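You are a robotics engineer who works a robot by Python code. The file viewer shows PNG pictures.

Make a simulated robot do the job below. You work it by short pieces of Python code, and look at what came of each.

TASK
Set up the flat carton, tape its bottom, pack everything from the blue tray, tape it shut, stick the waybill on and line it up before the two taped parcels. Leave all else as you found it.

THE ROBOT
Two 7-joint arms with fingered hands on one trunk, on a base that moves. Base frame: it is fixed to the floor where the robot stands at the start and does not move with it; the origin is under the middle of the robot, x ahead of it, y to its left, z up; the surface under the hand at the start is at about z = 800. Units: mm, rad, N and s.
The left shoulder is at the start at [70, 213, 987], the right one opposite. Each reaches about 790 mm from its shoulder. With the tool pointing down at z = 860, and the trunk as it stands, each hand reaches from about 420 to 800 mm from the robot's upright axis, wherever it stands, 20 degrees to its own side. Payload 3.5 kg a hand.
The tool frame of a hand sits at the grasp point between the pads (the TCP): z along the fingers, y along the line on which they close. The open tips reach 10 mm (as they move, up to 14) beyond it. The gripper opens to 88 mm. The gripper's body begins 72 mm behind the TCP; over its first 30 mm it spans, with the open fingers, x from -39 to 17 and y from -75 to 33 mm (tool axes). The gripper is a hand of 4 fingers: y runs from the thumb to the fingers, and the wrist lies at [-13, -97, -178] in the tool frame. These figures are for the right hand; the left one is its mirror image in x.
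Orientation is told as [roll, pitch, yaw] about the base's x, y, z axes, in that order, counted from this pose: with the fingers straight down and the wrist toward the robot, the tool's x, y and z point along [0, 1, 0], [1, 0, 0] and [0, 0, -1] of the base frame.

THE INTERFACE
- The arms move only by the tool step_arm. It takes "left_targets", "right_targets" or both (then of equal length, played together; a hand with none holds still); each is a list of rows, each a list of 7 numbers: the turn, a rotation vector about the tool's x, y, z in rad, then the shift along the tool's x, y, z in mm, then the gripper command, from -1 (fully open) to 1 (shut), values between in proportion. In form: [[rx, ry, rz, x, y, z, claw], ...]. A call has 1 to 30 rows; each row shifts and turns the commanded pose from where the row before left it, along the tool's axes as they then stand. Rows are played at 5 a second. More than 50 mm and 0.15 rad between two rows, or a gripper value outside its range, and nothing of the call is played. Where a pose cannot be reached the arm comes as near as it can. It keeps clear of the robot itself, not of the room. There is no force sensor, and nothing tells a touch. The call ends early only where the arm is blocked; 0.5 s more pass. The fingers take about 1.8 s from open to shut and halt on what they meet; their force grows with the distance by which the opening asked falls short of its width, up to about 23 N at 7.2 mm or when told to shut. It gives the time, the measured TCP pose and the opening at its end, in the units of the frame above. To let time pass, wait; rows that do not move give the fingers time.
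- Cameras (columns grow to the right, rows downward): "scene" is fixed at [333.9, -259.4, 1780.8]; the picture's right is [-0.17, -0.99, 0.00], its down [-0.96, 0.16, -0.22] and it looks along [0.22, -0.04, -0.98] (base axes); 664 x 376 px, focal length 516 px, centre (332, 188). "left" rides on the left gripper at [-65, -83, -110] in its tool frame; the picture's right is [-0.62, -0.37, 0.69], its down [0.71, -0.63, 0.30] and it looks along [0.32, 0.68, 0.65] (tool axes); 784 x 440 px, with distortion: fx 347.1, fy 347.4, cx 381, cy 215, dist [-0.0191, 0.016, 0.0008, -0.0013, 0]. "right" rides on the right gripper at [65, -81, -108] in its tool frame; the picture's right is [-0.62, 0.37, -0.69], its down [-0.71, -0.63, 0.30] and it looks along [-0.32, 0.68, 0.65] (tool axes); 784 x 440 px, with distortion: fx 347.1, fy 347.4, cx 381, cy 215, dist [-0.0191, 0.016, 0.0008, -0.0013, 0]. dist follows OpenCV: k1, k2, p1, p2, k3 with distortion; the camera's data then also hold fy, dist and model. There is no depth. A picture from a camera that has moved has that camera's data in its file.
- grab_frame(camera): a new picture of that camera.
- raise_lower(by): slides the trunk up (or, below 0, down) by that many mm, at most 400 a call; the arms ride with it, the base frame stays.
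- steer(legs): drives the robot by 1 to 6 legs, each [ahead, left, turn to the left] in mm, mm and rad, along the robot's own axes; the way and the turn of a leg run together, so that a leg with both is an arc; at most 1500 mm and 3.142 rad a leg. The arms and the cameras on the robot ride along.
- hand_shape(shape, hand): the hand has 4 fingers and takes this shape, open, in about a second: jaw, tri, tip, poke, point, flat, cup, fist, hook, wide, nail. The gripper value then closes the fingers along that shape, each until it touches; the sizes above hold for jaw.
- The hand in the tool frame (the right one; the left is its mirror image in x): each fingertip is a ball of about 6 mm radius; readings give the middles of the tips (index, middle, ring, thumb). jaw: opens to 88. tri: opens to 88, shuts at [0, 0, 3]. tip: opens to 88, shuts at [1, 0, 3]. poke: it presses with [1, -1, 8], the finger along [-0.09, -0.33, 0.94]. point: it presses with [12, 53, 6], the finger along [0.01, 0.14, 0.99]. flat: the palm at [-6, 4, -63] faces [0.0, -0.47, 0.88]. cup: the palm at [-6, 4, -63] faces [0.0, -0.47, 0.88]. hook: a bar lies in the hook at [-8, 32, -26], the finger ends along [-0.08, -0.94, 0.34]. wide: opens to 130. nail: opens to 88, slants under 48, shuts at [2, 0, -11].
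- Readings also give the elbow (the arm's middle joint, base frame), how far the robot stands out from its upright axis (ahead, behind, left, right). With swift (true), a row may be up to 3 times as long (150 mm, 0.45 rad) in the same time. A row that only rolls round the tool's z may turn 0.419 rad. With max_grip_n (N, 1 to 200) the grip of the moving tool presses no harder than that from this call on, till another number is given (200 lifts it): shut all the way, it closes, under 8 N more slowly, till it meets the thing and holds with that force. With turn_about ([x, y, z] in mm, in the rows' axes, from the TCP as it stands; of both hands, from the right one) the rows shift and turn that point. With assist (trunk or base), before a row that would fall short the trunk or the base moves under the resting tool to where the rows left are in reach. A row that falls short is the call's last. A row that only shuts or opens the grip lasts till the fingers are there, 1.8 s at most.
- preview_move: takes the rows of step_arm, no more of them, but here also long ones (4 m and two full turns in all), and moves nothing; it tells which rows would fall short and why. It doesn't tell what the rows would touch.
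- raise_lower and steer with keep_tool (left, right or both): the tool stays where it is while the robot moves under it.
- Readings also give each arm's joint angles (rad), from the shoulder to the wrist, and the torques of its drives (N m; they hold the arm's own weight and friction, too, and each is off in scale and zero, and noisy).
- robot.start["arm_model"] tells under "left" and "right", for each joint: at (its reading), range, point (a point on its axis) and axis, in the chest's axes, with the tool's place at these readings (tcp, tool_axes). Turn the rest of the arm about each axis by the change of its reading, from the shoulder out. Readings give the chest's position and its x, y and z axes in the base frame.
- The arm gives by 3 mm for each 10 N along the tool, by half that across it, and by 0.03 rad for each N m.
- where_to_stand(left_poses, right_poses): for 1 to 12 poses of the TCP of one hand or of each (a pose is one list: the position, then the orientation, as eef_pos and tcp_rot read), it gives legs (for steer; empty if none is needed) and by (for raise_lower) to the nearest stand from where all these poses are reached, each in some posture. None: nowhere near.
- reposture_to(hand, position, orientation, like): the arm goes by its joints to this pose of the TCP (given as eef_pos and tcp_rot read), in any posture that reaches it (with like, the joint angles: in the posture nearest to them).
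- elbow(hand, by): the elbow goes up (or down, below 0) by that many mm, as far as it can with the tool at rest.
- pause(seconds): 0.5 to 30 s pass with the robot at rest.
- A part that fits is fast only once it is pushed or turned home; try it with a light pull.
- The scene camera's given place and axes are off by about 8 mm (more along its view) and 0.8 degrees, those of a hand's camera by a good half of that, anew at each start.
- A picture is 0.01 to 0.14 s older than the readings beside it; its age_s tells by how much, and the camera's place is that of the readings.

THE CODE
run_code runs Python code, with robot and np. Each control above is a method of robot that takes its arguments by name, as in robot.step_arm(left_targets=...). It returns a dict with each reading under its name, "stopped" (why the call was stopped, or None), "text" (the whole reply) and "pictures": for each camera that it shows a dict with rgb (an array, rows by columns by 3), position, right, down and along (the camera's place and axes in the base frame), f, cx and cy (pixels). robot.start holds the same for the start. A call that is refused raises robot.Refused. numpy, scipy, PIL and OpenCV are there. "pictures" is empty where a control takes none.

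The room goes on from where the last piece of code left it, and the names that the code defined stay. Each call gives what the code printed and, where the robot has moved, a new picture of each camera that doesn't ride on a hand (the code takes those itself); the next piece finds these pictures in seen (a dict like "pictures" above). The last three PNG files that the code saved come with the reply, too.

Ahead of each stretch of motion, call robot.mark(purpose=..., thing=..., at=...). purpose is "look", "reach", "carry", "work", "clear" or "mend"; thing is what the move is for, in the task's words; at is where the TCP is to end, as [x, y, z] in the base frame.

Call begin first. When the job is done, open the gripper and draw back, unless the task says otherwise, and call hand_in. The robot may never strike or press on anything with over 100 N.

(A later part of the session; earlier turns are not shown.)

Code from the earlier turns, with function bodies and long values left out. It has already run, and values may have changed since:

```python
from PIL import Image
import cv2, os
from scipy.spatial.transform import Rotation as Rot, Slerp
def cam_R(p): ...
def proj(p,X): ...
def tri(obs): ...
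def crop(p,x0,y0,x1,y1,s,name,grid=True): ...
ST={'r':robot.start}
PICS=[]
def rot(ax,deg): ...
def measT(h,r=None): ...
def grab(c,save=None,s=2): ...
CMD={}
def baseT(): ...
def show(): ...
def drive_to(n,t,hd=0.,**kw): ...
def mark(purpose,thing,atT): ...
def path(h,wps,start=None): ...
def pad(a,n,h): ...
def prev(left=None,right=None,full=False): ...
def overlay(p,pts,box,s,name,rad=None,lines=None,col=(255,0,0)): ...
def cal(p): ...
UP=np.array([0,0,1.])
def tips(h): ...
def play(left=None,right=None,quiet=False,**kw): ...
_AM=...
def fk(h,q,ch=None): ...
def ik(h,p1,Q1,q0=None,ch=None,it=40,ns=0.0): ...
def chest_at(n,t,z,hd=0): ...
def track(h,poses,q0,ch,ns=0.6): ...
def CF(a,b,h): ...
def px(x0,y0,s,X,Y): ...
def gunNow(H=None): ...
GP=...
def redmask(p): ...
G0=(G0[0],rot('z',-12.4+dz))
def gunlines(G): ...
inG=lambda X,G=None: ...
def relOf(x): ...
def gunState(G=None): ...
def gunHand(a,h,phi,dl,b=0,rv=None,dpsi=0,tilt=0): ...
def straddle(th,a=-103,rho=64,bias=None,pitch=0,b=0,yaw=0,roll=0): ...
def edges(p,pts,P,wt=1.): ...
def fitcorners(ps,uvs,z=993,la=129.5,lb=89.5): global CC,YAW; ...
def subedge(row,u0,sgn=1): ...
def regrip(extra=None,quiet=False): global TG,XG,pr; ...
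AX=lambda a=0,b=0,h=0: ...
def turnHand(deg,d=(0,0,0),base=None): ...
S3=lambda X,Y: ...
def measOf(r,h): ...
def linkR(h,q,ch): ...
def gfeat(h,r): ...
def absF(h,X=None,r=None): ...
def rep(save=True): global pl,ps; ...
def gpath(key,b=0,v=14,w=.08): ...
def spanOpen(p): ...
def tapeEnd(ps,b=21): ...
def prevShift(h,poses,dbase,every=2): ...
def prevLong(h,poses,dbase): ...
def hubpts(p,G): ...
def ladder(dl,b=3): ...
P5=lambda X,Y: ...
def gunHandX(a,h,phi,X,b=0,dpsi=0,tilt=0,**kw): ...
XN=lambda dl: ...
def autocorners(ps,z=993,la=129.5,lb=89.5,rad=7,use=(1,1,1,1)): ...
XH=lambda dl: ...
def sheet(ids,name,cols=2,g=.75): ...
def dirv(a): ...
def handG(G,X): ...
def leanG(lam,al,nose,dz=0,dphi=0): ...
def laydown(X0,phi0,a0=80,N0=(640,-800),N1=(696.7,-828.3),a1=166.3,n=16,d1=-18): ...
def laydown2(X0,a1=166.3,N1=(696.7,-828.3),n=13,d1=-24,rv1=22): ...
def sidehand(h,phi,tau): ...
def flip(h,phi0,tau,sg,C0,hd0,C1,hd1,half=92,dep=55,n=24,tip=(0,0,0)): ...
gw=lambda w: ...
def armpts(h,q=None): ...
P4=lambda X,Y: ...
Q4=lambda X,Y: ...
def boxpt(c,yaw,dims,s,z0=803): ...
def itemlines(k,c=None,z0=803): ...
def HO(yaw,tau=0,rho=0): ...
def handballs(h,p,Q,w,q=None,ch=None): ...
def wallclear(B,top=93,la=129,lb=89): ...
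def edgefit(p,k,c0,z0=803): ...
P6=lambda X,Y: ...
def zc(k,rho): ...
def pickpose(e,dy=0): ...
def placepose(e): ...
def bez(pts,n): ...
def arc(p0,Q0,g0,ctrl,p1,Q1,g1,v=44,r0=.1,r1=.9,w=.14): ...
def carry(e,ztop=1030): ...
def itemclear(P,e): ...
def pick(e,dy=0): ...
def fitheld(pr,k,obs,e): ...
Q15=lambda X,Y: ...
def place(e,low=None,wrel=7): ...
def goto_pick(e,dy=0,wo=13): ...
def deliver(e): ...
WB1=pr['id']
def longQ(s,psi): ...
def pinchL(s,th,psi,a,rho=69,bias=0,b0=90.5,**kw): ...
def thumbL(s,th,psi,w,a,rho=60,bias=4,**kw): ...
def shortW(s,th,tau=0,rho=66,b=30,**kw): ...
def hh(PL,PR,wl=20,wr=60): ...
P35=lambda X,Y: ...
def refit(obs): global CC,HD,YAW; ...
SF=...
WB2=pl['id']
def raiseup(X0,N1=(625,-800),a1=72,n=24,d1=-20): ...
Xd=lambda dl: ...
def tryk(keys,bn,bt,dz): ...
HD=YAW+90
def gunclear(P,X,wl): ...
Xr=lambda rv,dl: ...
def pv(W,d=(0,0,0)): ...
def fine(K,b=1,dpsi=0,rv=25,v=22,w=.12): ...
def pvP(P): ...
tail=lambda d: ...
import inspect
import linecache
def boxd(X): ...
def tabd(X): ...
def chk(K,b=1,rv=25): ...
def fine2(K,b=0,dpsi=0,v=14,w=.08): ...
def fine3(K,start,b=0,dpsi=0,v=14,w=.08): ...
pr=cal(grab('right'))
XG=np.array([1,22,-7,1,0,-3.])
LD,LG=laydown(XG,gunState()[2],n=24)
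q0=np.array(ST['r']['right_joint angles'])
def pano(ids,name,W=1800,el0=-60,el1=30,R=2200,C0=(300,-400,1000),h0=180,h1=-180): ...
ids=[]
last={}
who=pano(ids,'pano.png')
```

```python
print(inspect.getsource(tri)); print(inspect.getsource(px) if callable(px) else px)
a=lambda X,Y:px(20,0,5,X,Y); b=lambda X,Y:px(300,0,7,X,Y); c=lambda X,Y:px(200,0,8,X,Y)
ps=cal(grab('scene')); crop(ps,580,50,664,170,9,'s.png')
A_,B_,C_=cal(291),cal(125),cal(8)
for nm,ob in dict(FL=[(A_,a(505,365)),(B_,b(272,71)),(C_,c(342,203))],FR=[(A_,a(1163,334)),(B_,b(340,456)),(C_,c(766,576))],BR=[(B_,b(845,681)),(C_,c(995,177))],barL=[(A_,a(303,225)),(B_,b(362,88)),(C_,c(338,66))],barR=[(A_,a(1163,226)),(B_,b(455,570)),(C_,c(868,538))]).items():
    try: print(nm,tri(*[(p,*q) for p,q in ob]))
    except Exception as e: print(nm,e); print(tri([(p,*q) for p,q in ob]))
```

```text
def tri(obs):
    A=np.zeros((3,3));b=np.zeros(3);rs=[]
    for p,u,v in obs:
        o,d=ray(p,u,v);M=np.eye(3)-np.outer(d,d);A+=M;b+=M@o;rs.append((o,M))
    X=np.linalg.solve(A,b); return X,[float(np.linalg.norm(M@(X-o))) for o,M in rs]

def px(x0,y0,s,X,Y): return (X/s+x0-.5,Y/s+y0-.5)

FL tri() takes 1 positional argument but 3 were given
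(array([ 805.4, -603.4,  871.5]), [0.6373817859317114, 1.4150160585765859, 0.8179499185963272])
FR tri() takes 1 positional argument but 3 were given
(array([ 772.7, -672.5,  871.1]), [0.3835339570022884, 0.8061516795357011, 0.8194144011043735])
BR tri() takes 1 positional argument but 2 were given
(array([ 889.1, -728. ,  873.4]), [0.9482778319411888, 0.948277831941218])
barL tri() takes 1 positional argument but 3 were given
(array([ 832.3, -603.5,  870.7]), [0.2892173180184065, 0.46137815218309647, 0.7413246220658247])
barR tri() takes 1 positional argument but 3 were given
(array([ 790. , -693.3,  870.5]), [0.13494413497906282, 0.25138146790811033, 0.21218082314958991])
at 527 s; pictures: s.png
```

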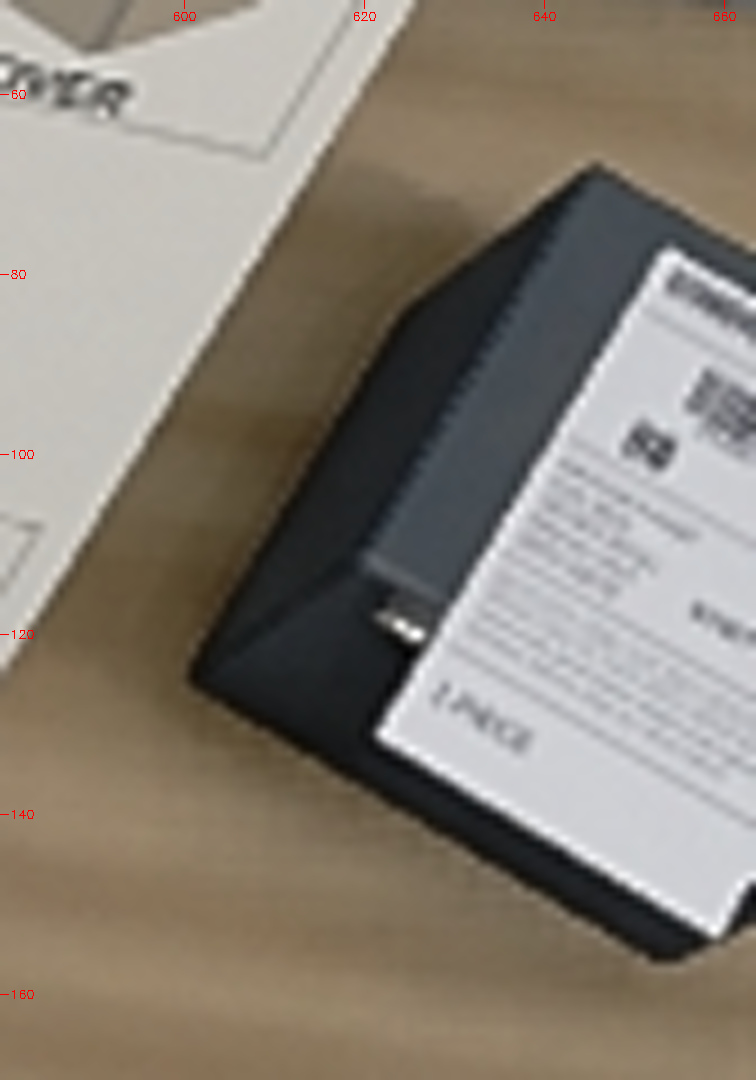

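```python
ims=[grab('scene')['rgb'].astype(float) for _ in range(12)]; pa=dict(ps); pa['rgb']=np.mean(ims,0).astype(np.uint8)
crop(pa,470,35,600,150,10,'s.png')
# which hand pictures see panel 7 best?
X7=np.array([880,-395,905.]); 
try: print(SF)
except Exception as e: print(e)
cand=[]
for p in PICS:
    if p['cam']=='scene': continue
    q=cal(p); d=X7-q['position']
    if d@q['along']<50: continue
    u=proj(q,X7)[0]
    if 30<u[0]<750 and 20<u[1]<420: cand.append((round(np.linalg.norm(d)),p['id'],p['cam'],u.round().tolist()))
print(sorted(cand)[:24])
```

```text
<function <lambda> at 0x7fdffc9de3e0>
[(441, 276, 'right', [734.0, 244.0]), (456, 341, 'right', [637.0, 132.0]), (458, 332, 'right', [687.0, 339.0]), (461, 335, 'right', [681.0, 339.0]), (463, 338, 'right', [651.0, 185.0]), (466, 103, 'right', [455.0, 196.0]), (469, 286, 'right', [633.0, 167.0]), (478, 294, 'right', [601.0, 178.0]), (486, 302, 'right', [530.0, 231.0]), (487, 101, 'right', [430.0, 206.0]), (511, 285, 'right', [669.0, 129.0]), (512, 307, 'right', [580.0, 132.0]), (514, 106, 'right', [346.0, 251.0]), (521, 117, 'left', [470.0, 166.0]), (521, 266, 'right', [436.0, 132.0]), (528, 110, 'right', [348.0, 231.0]), (537, 112, 'right', [455.0, 141.0]), (537, 299, 'right', [581.0, 156.0]), (538, 304, 'right', [521.0, 196.0]), (544, 2, 'right', [565.0, 302.0]), (544, 309, 'right', [612.0, 103.0]), (546, 4, 'right', [448.0, 23.0]), (547, 284, 'right', [725.0, 91.0]), (568, 328, 'right', [568.0, 385.0])]
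at 527 s; pictures: s.png
```

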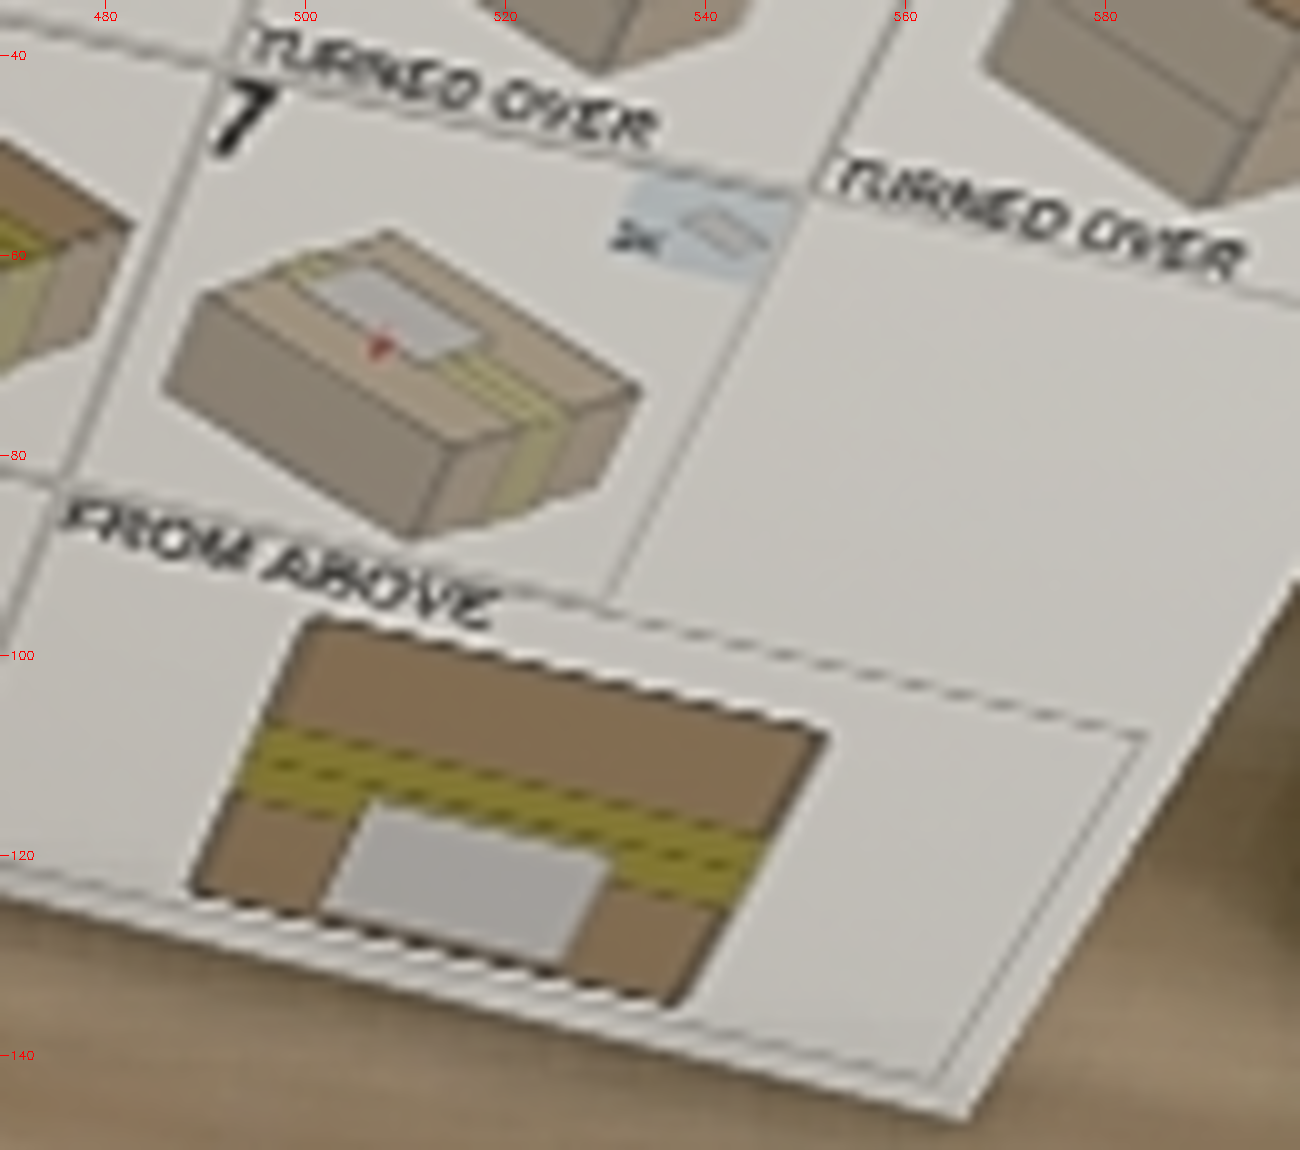

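```python
LBH=-25.4; LBF=np.array([789.,-638,871.5])
def palmup(hd,al=0):
    z=dirv(hd)*np.cos(np.radians(al))-UP*np.sin(np.radians(al)); y=-UP*np.cos(np.radians(al))-dirv(hd)*np.sin(np.radians(al)); return np.array([np.cross(y,z),y,z]).T
QW=palmup(LBH); pW=LBF+11*dirv(LBH)
print(QW.round(2))
for n_,t_,z_ in [(60,-490,1093),(60,-450,1093),(60,-420,1093),(65,-470,1050)]:
    ch=chest_at(n_+4,t_-4,z_); q,e,_=ik('right',LD[0][0],LD[0][1],q0,ch,ns=.6); o=track('right',LD,q,ch); print(n_,t_,z_,'e0 %.1f emax %.1f margin %.2f'%(e,o[1],o[2]),o[3],o[0][-1].round(2))
    P=path('right',[dict(d=(0,0,90)),dict(p=pW-100*dirv(LBH)+[0,0,30],R=QW),dict(p=pW)],start=LD[-1]); o2=track('right',P,o[0][-1],ch); print('   label: n',len(P),'emax %.1f margin %.2f'%o2[1:3],o2[3],o2[0][-1].round(2))
print(LD[-1][1].round(2))
```

```text
[[-0.4 -0.   0.9]
 [-0.9  0.  -0.4]
 [ 0.  -1.   0. ]]
60 -490 1093 e0 0.2 emax 0.0 margin 0.31 (24, 7) [ 1.6  1.3  1.4  2.   0.7 -0.2 -2.7]
   label: n 20 emax 0.1 margin 0.08 (19, 2) [ 1.8 -0.3  0.2  0.8  0.7 -0.1 -2.8]
60 -450 1093 e0 0.0 emax 0.0 margin 0.22 (24, 7) [ 1.7  1.4  1.2  1.9  0.7 -0.3 -2.8]
   label: n 20 emax 0.0 margin 0.16 (19, 2) [ 1.8 -0.2  0.1  1.   0.6 -0.  -2.8]
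60 -420 1093 e0 0.0 emax 0.0 margin 0.15 (24, 7) [ 1.9  1.4  1.   1.9  0.7 -0.4 -2.9]
   label: n 20 emax 0.0 margin 0.18 (0, 7) [ 1.9 -0.2  0.1  1.   0.5  0.  -2.7]
65 -470 1050 e0 0.0 emax 0.0 margin 0.34 (24, 7) [ 1.9  1.4  1.2  2.   0.8 -0.3 -2.7]
   label: n 20 emax 0.0 margin 0.14 (19, 2) [ 1.9 -0.3  0.2  1.   0.7 -0.1 -2.8]
[[-0.9 -0.1  0.5]
 [-0.1  1.  -0. ]
 [-0.5 -0.1 -0.9]]
at 527 s; pictures: none, as the robot has not moved
```

```python
from scipy.optimize import minimize
ql=np.array(ST['r']['left_joint angles']); ch=chest_at(64,-454,1093)
b0=np.array([*baseT()[:2],0]); dB=np.array([60,-450,0])-b0
ref=cal(grab('left')); pm,Qm=measT('left'); camp=Qm.T@(ref['position']-pm); camR=Qm.T@np.array([ref['right'],ref['down'],ref['along']]).T
def vcam(p,Q):
    v=dict(ref); v['position']=p+Q@camp; v['right'],v['down'],v['along']=(Q@camR).T; return v
FW=np.array([CF(132,0,0),CF(132,0,-50),CF(132,0,-100)])
for p1,yaw in [((700,-340,1000),28),((730,-330,1010),20),((730,-330,1010),10),((740,-280,1010),10)]:
    P=path('left',[dict(p=np.array(p1)-dB,R=HO(yaw,10),w=.14,v=45)]); P=[(p+dB,Q,g) for p,Q,g in P]; o=track('left',P,ql,ch); v=vcam(*P[-1][:2])
    d=v['position']-FW[1]; print(p1,yaw,len(P),o[1:],o[0][-1].round(2),proj(v,FW).round().tolist(),'graze %.0f'%np.degrees(np.arcsin(d@dirv(HD)/np.linalg.norm(d))))
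q1=o[0][-1]
def cost(q,hd):
    p,Q,P_,_=fk('left',q,ch); ax=Q@camR[:,2]; want=dirv(hd)*np.cos(.3)-UP*np.sin(.3); c=p+Q@camp
    return np.sum(((q-q1)*[1.5,1.5,1,1,.5,.5,.4])**2)+60*np.sum((ax-want)**2)+(max(0,1000-p[2])/30)**2+(max(0,-120-c[1])/40)**2+(max(0,1000-c[2])/30)**2
for hd in (170,185):
    r=minimize(cost,q1+[0,.8,0,0,0,0,0],args=(hd,),bounds=list(zip(_AM['left']['lo']+.25,_AM['left']['hi']-.25))); p,Q,P_,_=fk('left',r.x,ch); print(hd,r.fun,r.x.round(2),'tcp',p.round(),'z',Q[:,2].round(2),'y',Q[:,1].round(2),'cam',(p+Q@camp).round(),(Q@camR).T.round(2))
```

```text
(700, -340, 1000) 28 16 (0.0217260117304834, np.float64(0.29167010666869075), (15, 2)) [ 2.2 -0.1  0.6  0.9  1.1 -0.6 -0.1] [[290.0, 379.0], [331.0, 371.0], [363.0, 365.0]] graze 16
(730, -330, 1010) 20 15 (0.030730239908644503, np.float64(0.24497731378795318), (14, 2)) [ 2.1 -0.2  0.5  0.6  0.9 -0.8 -0.3] [[319.0, 448.0], [359.0, 431.0], [390.0, 418.0]] graze 18
(730, -330, 1010) 10 14 (0.018084696112482805, np.float64(0.31725936551910877), (13, 2)) [ 2.1 -0.1  0.5  0.7  0.9 -0.8 -0.4] [[339.0, 492.0], [379.0, 469.0], [410.0, 451.0]] graze 16
(740, -280, 1010) 10 14 (0.007121372893147119, np.float64(0.3462342820409954), (13, 4)) [ 2.1 -0.   0.5  0.7  0.8 -0.8 -0.4] [[388.0, 491.0], [425.0, 466.0], [453.0, 447.0]] graze 16
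170 1.9278167232354178 [ 2.2  0.  -0.6  1.4  1.2 -1.4  0.4] tcp [394.  18. 997.] z [-0.5 -0.3 -0.8] y [-0.6  0.8  0.1] cam [ 538.   20. 1046.] [[ 0.3 -0.1 -0.9]
 [-0.2 -1.   0. ]
 [-0.9  0.2 -0.3]]
185 2.051226750256273 [ 2.3 -0.  -0.3  1.6  1.2 -1.8  0.2] tcp [ 385. -159.  994.] z [-0.5 -0.7 -0.5] y [-0.7  0.7 -0.4] cam [ 528. -122. 1025.] [[ 0.3 -0.7 -0.7]
 [-0.1 -0.8  0.7]
 [-0.9 -0.1 -0.3]]
at 527 s; pictures: none, as the robot has not moved
```

```python
PR=path('right',[dict(p=LD[0][0]+[-35,60,140]-dB,R=LD[0][1],v=38)])
PLh=path('left',[dict(p=np.array([700,-340,1000])-dB,R=HO(30,10),w=.14,v=45)])
A=pad(PR,len(PLh),'right'); t=relOf(XG)
print(len(PR),len(PLh),[round(min(np.linalg.norm((p+Q@t[0])+GP@(Q@t[1]).T-c,axis=1).min()-r for c,r in handballs('left',l[0],l[1],5))) for (p,Q,_),l in zip(A,PLh)],hh(PLh,PR,5,14))
print('gun low',[round(((p+Q@t[0])+GP@(Q@t[1]).T)[:,2].min()) for p,Q,_ in PR])
r=prev(PLh,PR)
if 'every row is in reach' in r['text']:
    mark('carry','tape gun back to its place',LD[0][0]); play(PLh,PR); r=drive_to(60,-450); print(r['stopped']); show(); regrip(); pl=cal(grab('left','l.png'))
```

```text
10 16 [178, 200, 219, 241, 266, 293, 323, 355, 367, 378, 360, 343, 329, 317, 308, 301] 208.36972356586878
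gun low [942, 942, 941, 941, 941, 940, 940, 940, 939, 939]
every row is in reach
left fingertips at the last pose, as now bent (base frame): [[526.0, -195.0, 994.0], [524.0, -181.0, 994.0], [523.0, -167.0, 997.0], [509.0, -193.0, 997.0]]
right fingertips at the last pose, as now bent (base frame): [[278.0, -544.0, 1162.0], [278.0, -552.0, 1150.0], [278.0, -561.0, 1141.0], [254.0, -535.0, 1148.0]]
left [ 553.1  -12.  1000. ] rpy [ 0.4 10.3 30. ] w 3.7 jaw elb [ 239.3   37.4 1234. ]  err [ 1.4 -0.4 -0. ] [ 0.2  0.5 -0.1]
right [ 430.  -424.8 1155. ] rpy [ 62.9 -19.9  -9.7] w 13.0 jaw elb [  14.2 -627.1 1101.9]  err [1.1 1.5 0.5] [ 0.1 -0.1 -0.1]
t 531.3 base [-88.341, -121.533, -0.005] chest z 1094.4 stopped None
None
left [ 698.9 -334.1  998.4] rpy [ 0.2 10.4 30.8] w 3.7 jaw elb [ 386.4 -290.6 1241. ]  err [0. 0. 0.] [0. 0. 0.]
right [ 581.4 -748.6 1154.9] rpy [ 62.8 -19.9  -8.8] w 13.8 jaw elb [ 174.3 -962.7 1102.8]  err [0. 0. 0.] [0. 0. 0.]
t 534.3 base [60.431, -453.335, 0.006] chest z 1094.1 stopped None
grip [-0.9 29.5 -9.1  4.4  1.9  0.1] | roller abh [249.4 599.2  45.3] psi -10.1 phi 80.4 tilt -2.7 hub res 0.4
at 534 s; pictures: scene, l.png
```

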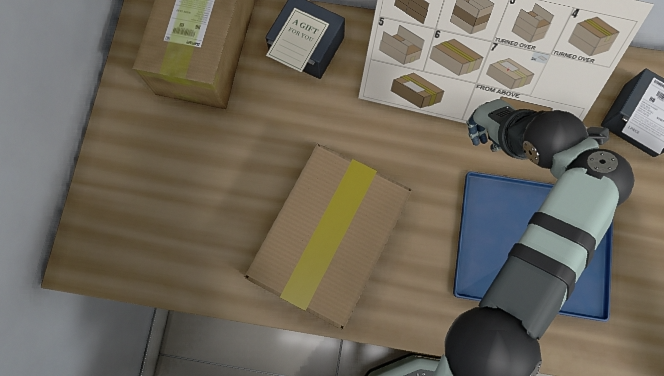

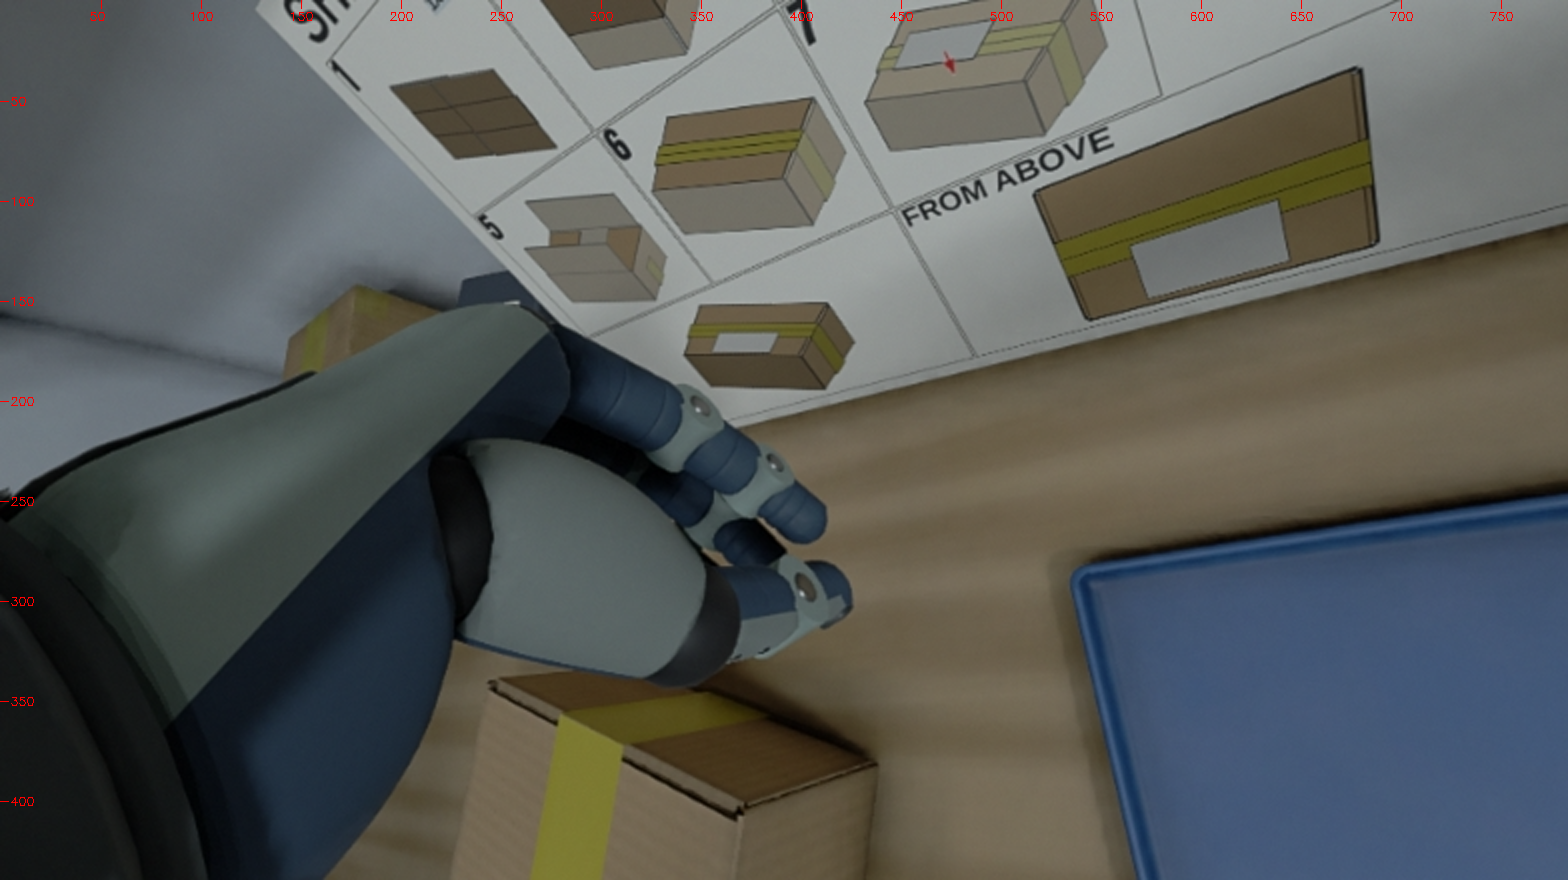

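```python
SHEETPIC=pl['id']
LD,LG=laydown(XG,gunState()[2],n=24)
P=path('right',[dict(p=LD[0][0]+[0,0,25],R=LD[0][1],v=35),dict(p=LD[0][0],v=13)]+[dict(p=a,R=b,v=45,w=.14) for a,b,_ in LD[1:13]])
PLh=path('left',[dict(p=(600,-330,1050),R=HO(-65,10),w=.12,v=30)])
r=prev(PLh,P); print(len(P),len(PLh),hh(PLh,P,5,14))
if 'every row is in reach' in r['text']:
    mark('carry','lay the tape gun down at its place',LD[-1][0]); play(PLh,P); regrip(); print('plan',LG[12][0],'now',gunNow()[0],np.degrees(Rot.from_matrix(gunNow()[1]@LG[12][1].T).as_rotvec()),absF('right')); pl=cal(grab('left')); overlay(pl,None,(0,0,784,440),2,'l.png',lines=gunlines(gunNow()))
```

```text
every row is in reach
left fingertips at the last pose, as now bent (base frame): [[455.0, -517.0, 1045.0], [469.0, -515.0, 1046.0], [483.0, -515.0, 1049.0], [458.0, -500.0, 1049.0]]
right fingertips at the last pose, as now bent (base frame): [[345.0, -820.0, 966.0], [350.0, -834.0, 963.0], [356.0, -848.0, 962.0], [322.0, -839.0, 961.0]]
19 14 282.8711997411465
left [ 600.4 -332.  1050.7] rpy [  0.1  10.  -65. ] w 3.7 jaw elb [ 319.6 -155.2 1302.2]  err [ 0.4 -2.   0.7] [ 0.  -0.1 -0. ]
right [ 588.8 -678.5  966.6] rpy [ 13.7 -10.7  45.7] w 13.4 jaw elb [ 290.8 -914.3 1109.6]  err [-0.1 -2.9  0.4] [-0.2  0.2  0.2]
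t 538.4 base [60.431, -453.335, 0.006] chest z 1093.5 stopped None
grip [-2.1 33.  -9.9  5.  -2.4 -1.2] | roller abh [335.  635.5 -84.3] psi 33.6 phi 85.2 tilt 42.1 hub res 1.0
plan [ 649.  -816.   828.2] now [ 654.8 -810.2  819.2] [2.7 1.  4.8] [ 0.9 -0.7  1. ]
at 538 s; pictures: scene, l.png
```

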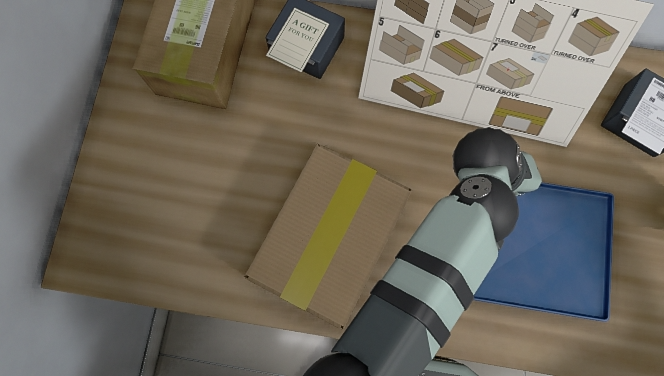

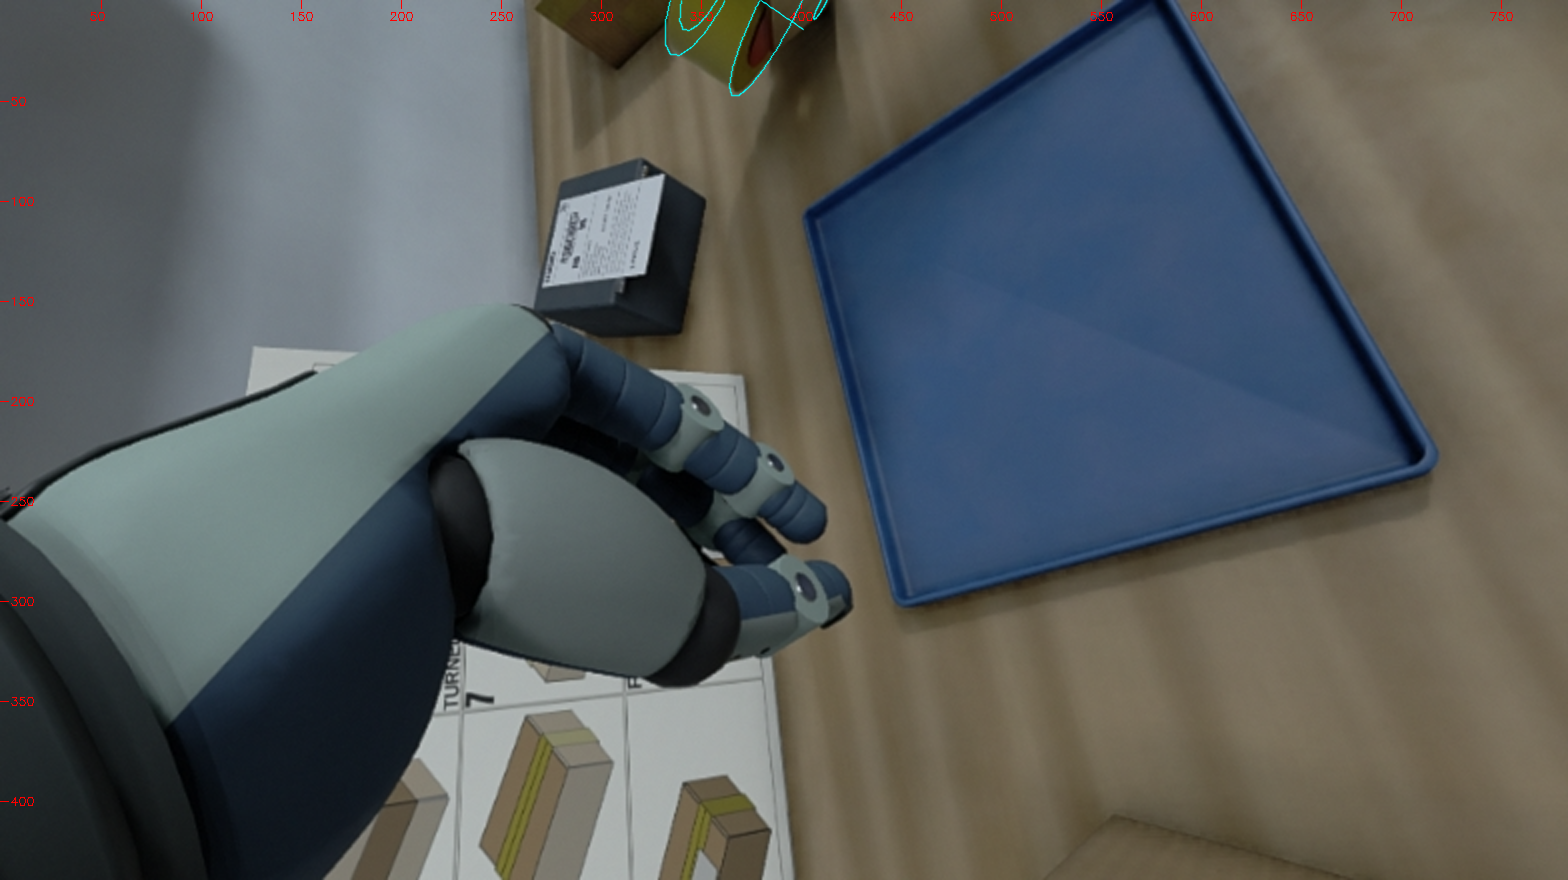

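```python
overlay(pr,None,(100,0,700,440),2,'r.png',lines=gunlines(gunNow()))
print('low',(gunNow()[0]+GP@gunNow()[1].T)[:,2].min(),ST['r']['right_fingertips'])
for rv1 in (22,28):
    LD,LG=laydown2(XG,rv1=rv1); P=path('right',[dict(p=a,R=b,v=30,w=.12) for a,b,_ in LD]); print(rv1,len(P),pvP(P),[np.round(p[0]).tolist() for p in P[::3]],P[-1][0],min(c[2]-r for c,r in handballs('right',*P[-1][:2],13)))
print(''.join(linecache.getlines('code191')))
```

```text
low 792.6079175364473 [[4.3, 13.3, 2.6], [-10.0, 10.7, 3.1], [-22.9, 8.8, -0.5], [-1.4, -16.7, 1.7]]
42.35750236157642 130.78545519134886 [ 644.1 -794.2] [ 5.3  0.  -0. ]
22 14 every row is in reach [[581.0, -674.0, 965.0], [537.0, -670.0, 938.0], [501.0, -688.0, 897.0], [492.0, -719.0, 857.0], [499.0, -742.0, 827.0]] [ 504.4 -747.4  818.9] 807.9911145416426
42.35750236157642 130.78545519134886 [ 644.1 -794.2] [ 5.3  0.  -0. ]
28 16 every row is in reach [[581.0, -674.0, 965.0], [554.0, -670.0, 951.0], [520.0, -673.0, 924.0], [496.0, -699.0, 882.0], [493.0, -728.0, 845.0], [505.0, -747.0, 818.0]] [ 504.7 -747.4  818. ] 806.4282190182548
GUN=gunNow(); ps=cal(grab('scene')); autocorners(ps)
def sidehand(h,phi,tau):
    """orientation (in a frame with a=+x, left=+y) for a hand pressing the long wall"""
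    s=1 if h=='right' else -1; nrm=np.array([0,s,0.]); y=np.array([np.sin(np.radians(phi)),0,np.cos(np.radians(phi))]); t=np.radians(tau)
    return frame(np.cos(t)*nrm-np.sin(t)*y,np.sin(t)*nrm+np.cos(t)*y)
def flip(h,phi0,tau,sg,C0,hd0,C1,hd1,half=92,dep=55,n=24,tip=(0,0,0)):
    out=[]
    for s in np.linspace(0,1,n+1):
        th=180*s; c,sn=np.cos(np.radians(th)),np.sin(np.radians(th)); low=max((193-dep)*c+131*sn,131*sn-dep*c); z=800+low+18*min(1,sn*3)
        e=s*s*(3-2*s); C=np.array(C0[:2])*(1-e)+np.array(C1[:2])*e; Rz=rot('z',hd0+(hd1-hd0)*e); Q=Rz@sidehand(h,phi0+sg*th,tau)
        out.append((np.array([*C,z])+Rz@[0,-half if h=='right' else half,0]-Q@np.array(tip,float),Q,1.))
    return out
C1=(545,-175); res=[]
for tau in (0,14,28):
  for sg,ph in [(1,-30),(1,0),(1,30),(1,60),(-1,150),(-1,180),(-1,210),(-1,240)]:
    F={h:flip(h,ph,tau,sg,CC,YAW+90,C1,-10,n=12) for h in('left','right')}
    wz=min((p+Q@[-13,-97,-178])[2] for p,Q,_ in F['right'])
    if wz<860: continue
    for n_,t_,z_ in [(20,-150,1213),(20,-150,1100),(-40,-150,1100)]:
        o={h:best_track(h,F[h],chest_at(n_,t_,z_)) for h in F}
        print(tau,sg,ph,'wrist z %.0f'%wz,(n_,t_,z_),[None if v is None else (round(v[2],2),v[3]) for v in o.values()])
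at 538 s; pictures: scene, r.png
```

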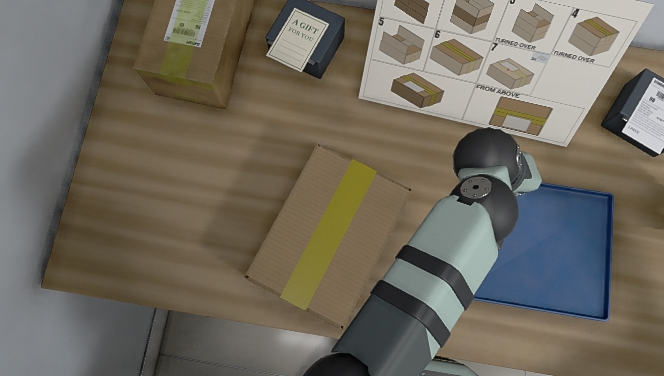

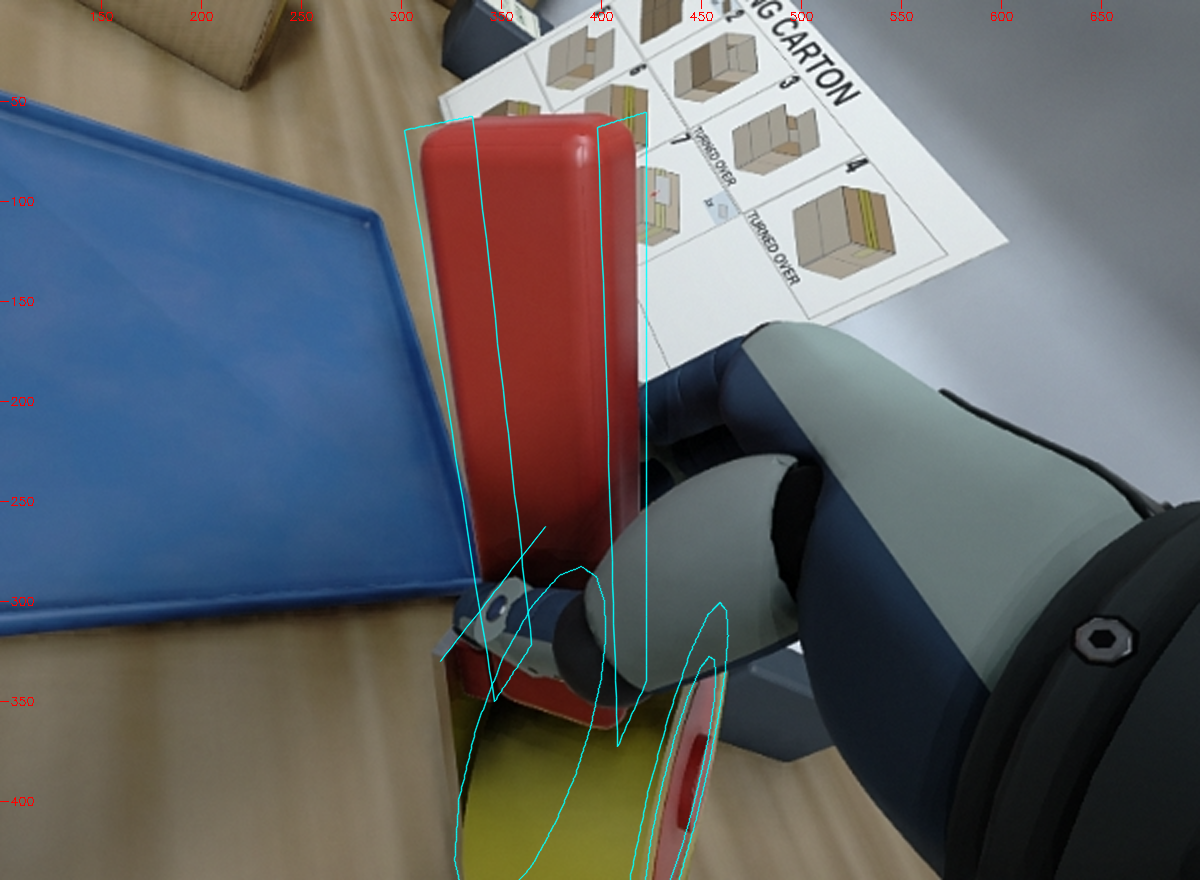

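```python
XG[1]=31.5; XG[3]=3; TG=relOf(XG); print('low',(gunNow()[0]+GP@gunNow()[1].T)[:,2].min())
LD,LG=laydown2(XG,rv1=26); P=path('right',[dict(p=a,R=b,v=30,w=.12) for a,b,_ in LD]); r=prev(right=P)
if 'every row is in reach' in r['text']:
    play(right=P); XG[1]=26; XG[2]=-24; TG=relOf(XG); regrip(); G=gunNow(); print('now',G[0],np.degrees(Rot.from_matrix(G[1]@G0[1].T).as_rotvec()),absF('right'),tips('right')); overlay(pr,None,(0,0,784,440),2,'r.png',lines=gunlines(G0)); pl=cal(grab('left')); overlay(pl,None,(250,0,600,200),3,'l.png',lines=gunlines(G0))
```

```text
low 796.321793422958
43.842836576628834 130.58129717588392 [ 645.  -796.2] [ 5.3  0.  -0. ]
every row is in reach
right fingertips at the last pose, as now bent (base frame): [[234.0, -860.0, 814.0], [246.0, -864.0, 820.0], [257.0, -866.0, 828.0], [234.0, -890.0, 819.0]]
left [ 600.2 -332.2 1050.9] rpy [  0.1  10.  -65. ] w 3.7 jaw elb [ 320.2 -151.5 1300.7]  err [ 0.2 -2.2  0.9] [ 0.  -0.1 -0. ]
right [ 505.4 -747.7  818.1] rpy [-25.7   3.8 101.3] w 13.9 jaw elb [ 218.3 -954.  1084.8]  err [-0.9 -0.7 -1. ] [ 0.2 -0.3  0.1]
t 541.9 base [60.431, -453.335, 0.006] chest z 1093.4 stopped None
grip [ 0.2 25.9 -8.8  4.8 -6.  -3.4] | roller abh [381.6 589.7 -76.9] psi -161.7 phi -163.3 tilt 89.0 hub res 0.3
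now [ 713.1 -780.9  826.6] [-1.  -0.2 15.2] [ 1.1 -0.2 -1.5] [[ 501.6 -736.9  813.6]
 [ 511.8 -736.2  818.6]
 [ 524.9 -735.3  828.6]
 [ 512.  -764.   818.3]]
at 542 s; pictures: scene, r.png, l.png
```

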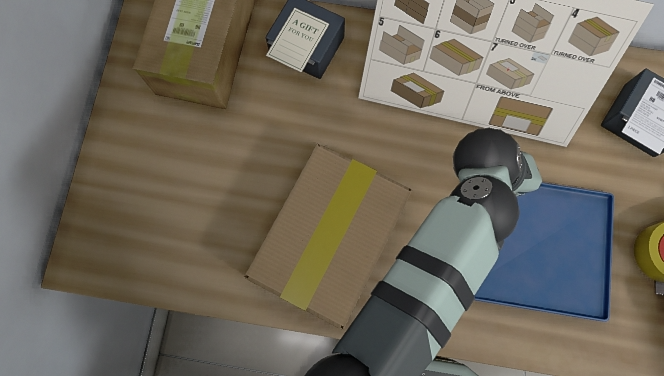

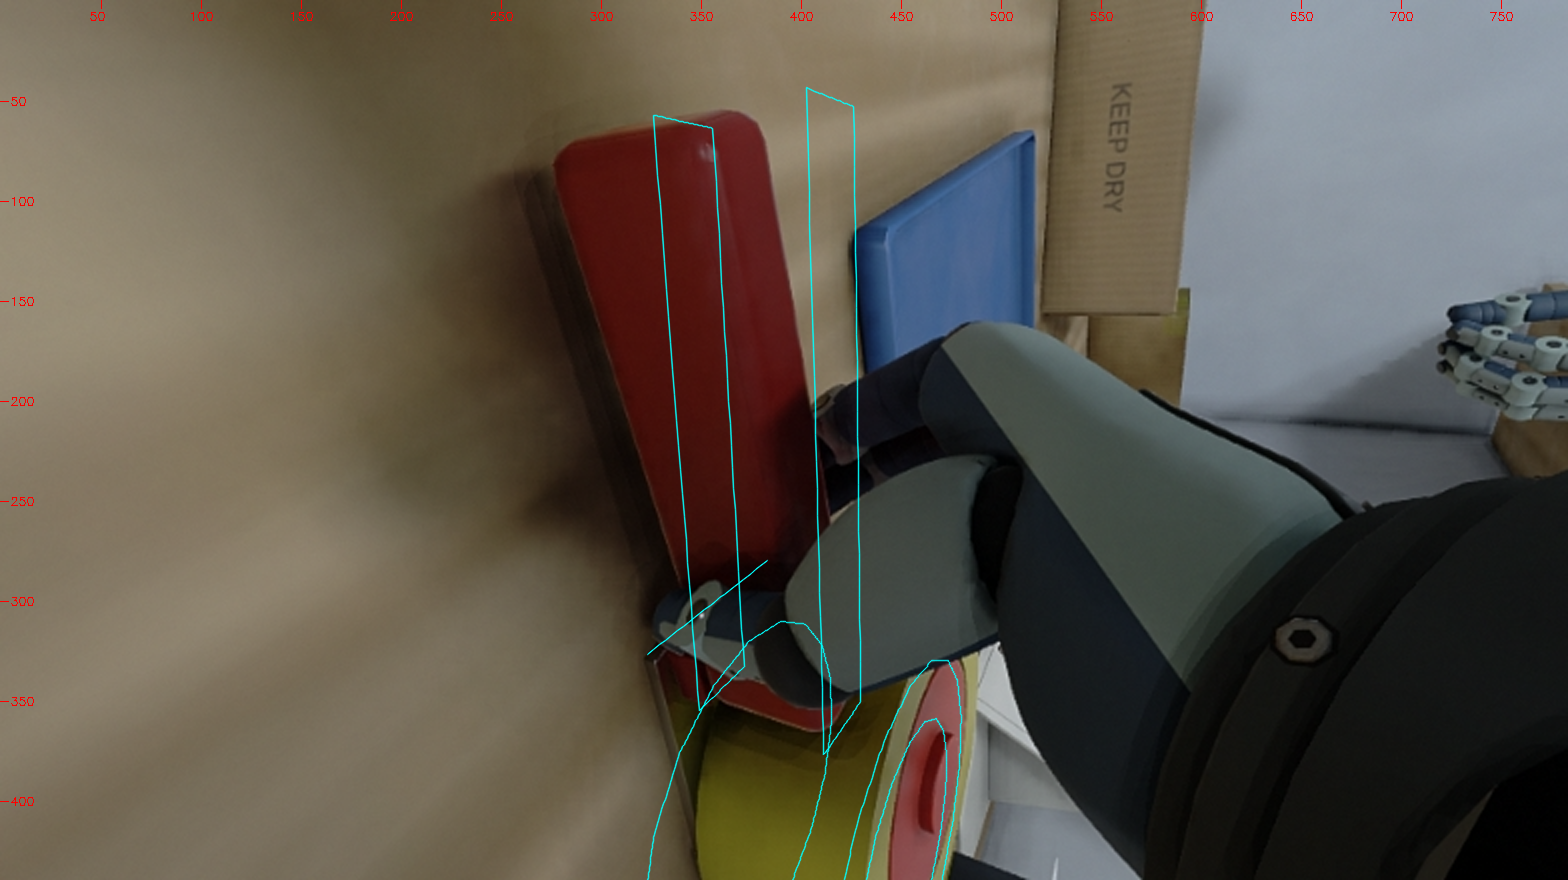

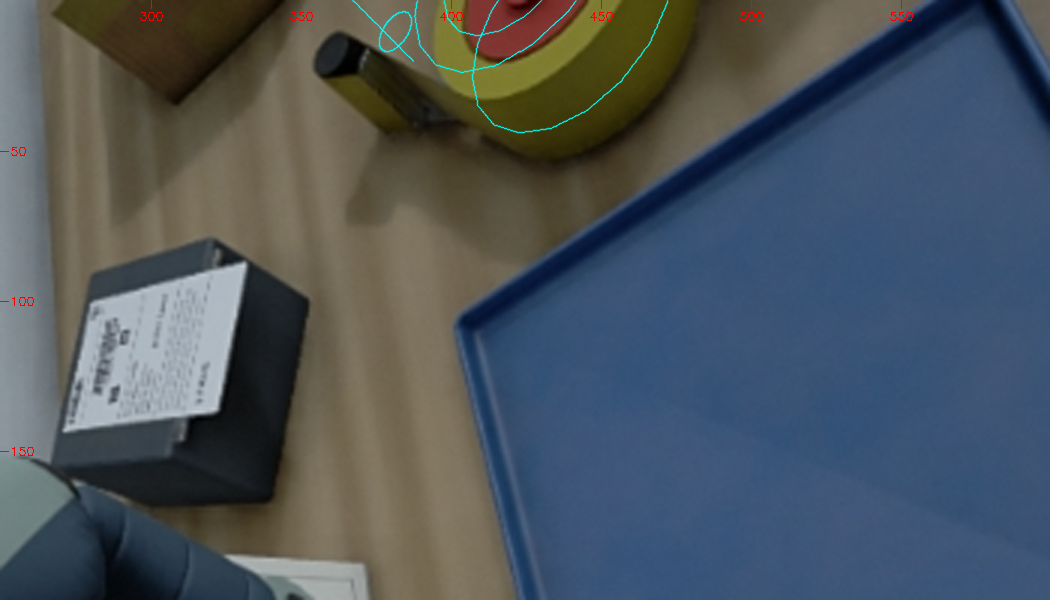

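```python
X=XG.copy(); X[2]-=3; p1,Q1=handG(G0,X); p1[2]=CMD['right'][0][2]+1; print(p1-CMD['right'][0],np.degrees(Rot.from_matrix(Q1@CMD['right'][1].T).as_rotvec()))
P=path('right',[dict(p=p1,R=Q1,w=.08,v=10)]); r=prev(right=P)
if 'every row is in reach' in r['text']:
    play(right=P); regrip(); G=gunNow(); print('now',G[0],G[0]-G0[0],np.degrees(Rot.from_matrix(G[1]@G0[1].T).as_rotvec()),absF('right')); overlay(pr,None,(200,0,600,440),2,'r.png',lines=gunlines(G0)); pl=cal(grab('left')); overlay(pl,None,(250,0,600,200),3,'l.png',lines=gunlines(G0))
```

```text
[-1.7  5.1  1. ] [  0.6  -0.  -12.2]
every row is in reach
right fingertips at the last pose, as now bent (base frame): [[237.0, -856.0, 815.0], [247.0, -862.0, 821.0], [258.0, -867.0, 831.0], [231.0, -885.0, 820.0]]
left [ 600.4 -332.2 1050.7] rpy [  0.1  10.  -65. ] w 3.7 jaw elb [ 320.1 -154.3 1298.4]  err [ 0.4 -2.2  0.7] [ 0.  -0.1 -0. ]
right [ 505.6 -742.7  821.1] rpy [-25.6   3.7  88.9] w 13.3 jaw elb [ 203.5 -954.  1083.7]  err [ 1.  -0.8  1. ] [-0.3 -0.  -0.1]
t 542.8 base [60.431, -453.335, 0.006] chest z 1093.3 stopped None
grip [ 1.4 26.4 -3.5  5.4 -3.2 -4.9] | roller abh [382.6 608.4 -77.9] psi 146.4 phi 151.8 tilt 89.0 hub res 0.3
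now [ 708.4 -799.1  825.6] [11.7 29.2 -1.4] [-0.8  0.6  8.3] [-1.  -1.9  1.2]
at 543 s; pictures: scene, r.png, l.png
```

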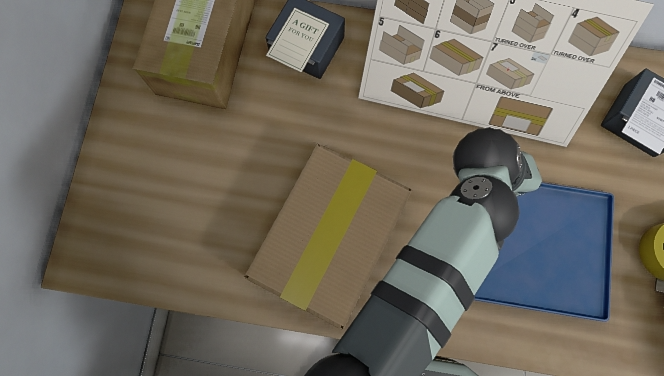

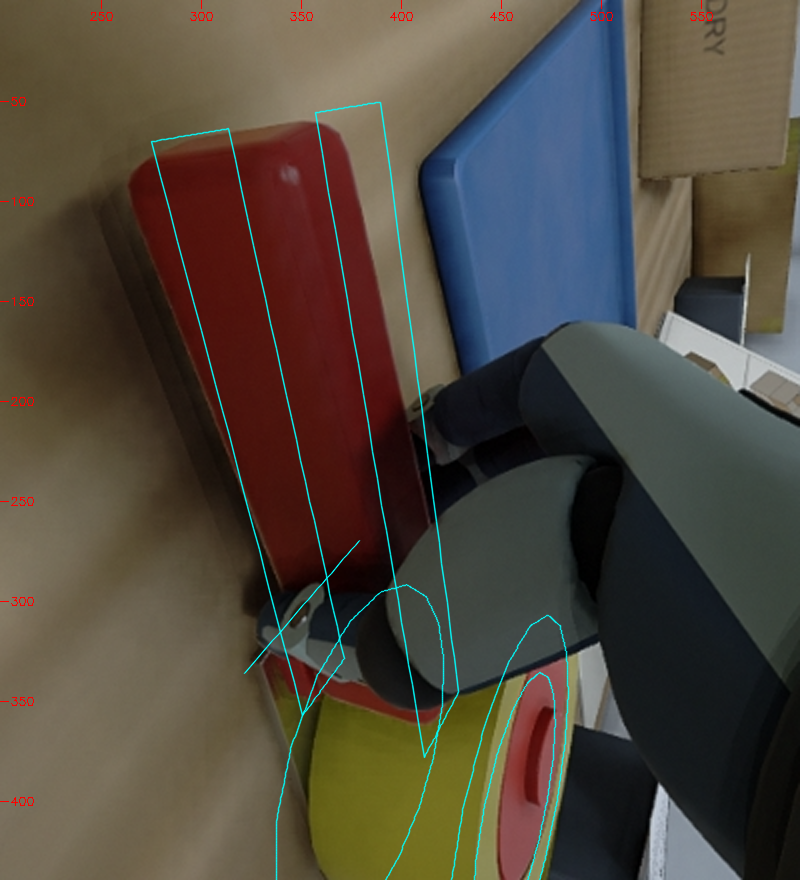

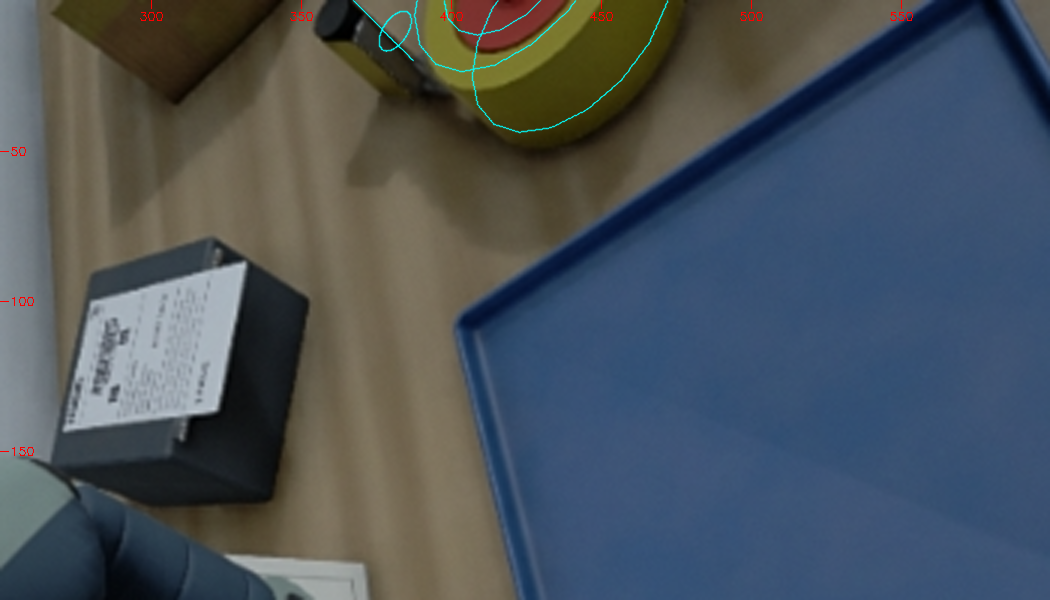

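```python
GUN=gunNow(); GUNP=GUN[0]+GP@GUN[1].T
QW=palmup(LBH); pW=LBF+11*dirv(LBH)+QW[:,0]*2
P=path('right',[dict(g=gw(50),n=3),dict(d=(0,0,45),v=22)])
P+=path('right',[dict(p=pW-120*dirv(LBH)+[0,0,45],R=QW@rot('x',8),g=gw(26),w=.14,v=35),dict(p=pW-65*dirv(LBH),R=QW,v=22)],start=P[-1])
print(len(P),[round(min(c[2]-r for c,r in handballs('right',p,Q,30))) for p,Q,_ in P],[round(min(np.linalg.norm(GUNP-c,axis=1).min()-r for c,r in handballs('right',p,Q,40))) for p,Q,_ in P],hh([(*CMD['left'],1)],P,5,30))
print(P[-4][1].round(2))
r=prev(right=P)
if 'every row is in reach' in r['text']:
    mark('clear','tape gun',P[5][0]); play(right=P[:6],quiet=True); mark('reach','waybill',pW); play(right=P[6:]); pr=cal(grab('right','r.png')); pl=cal(grab('left','l.png')); print(ST['r']['right_fingertips'])
```

```text
23 [808, 808, 808, 823, 838, 853, 855, 856, 858, 860, 862, 864, 867, 865, 864, 864, 864, 864, 866, 856, 846, 835, 825] [25, 25, 25, 22, 26, 34, 27, 24, 22, 21, 19, 21, 26, 33, 43, 55, 68, 80, 89, 86, 86, 85, 84] 139.12918153226568
[[-0.4  0.1  0.9]
 [-0.9 -0.  -0.4]
 [ 0.  -1.   0.1]]
every row is in reach
right fingertips at the last pose, as now bent (base frame): [[497.0, -830.0, 859.0], [507.0, -822.0, 860.0], [513.0, -810.0, 861.0], [501.0, -826.0, 889.0]]
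left [ 600.8 -329.9 1049.8] rpy [  0.1   9.9 -65. ] w 3.7 jaw elb [ 318.1 -154.7 1298.7]  err [ 0.8  0.1 -0.2] [-0.1 -0.2 -0. ]
right [ 739.3 -616.2  870.7] rpy [112.2  89.6 -93. ] w 25.9 jaw elb [ 414.  -618.9 1161.6]  err [-0.1  0.5 -0.8] [-0.4  0.   0.2]
t 549.5 base [60.431, -453.335, 0.006] chest z 1093.1 stopped None
[[5.3, 19.3, 3.3], [-8.5, 19.1, 2.9], [-22.6, 18.6, 0.5], [-0.5, -19.8, 3.2]]
at 549 s; pictures: scene, r.png, l.png
```

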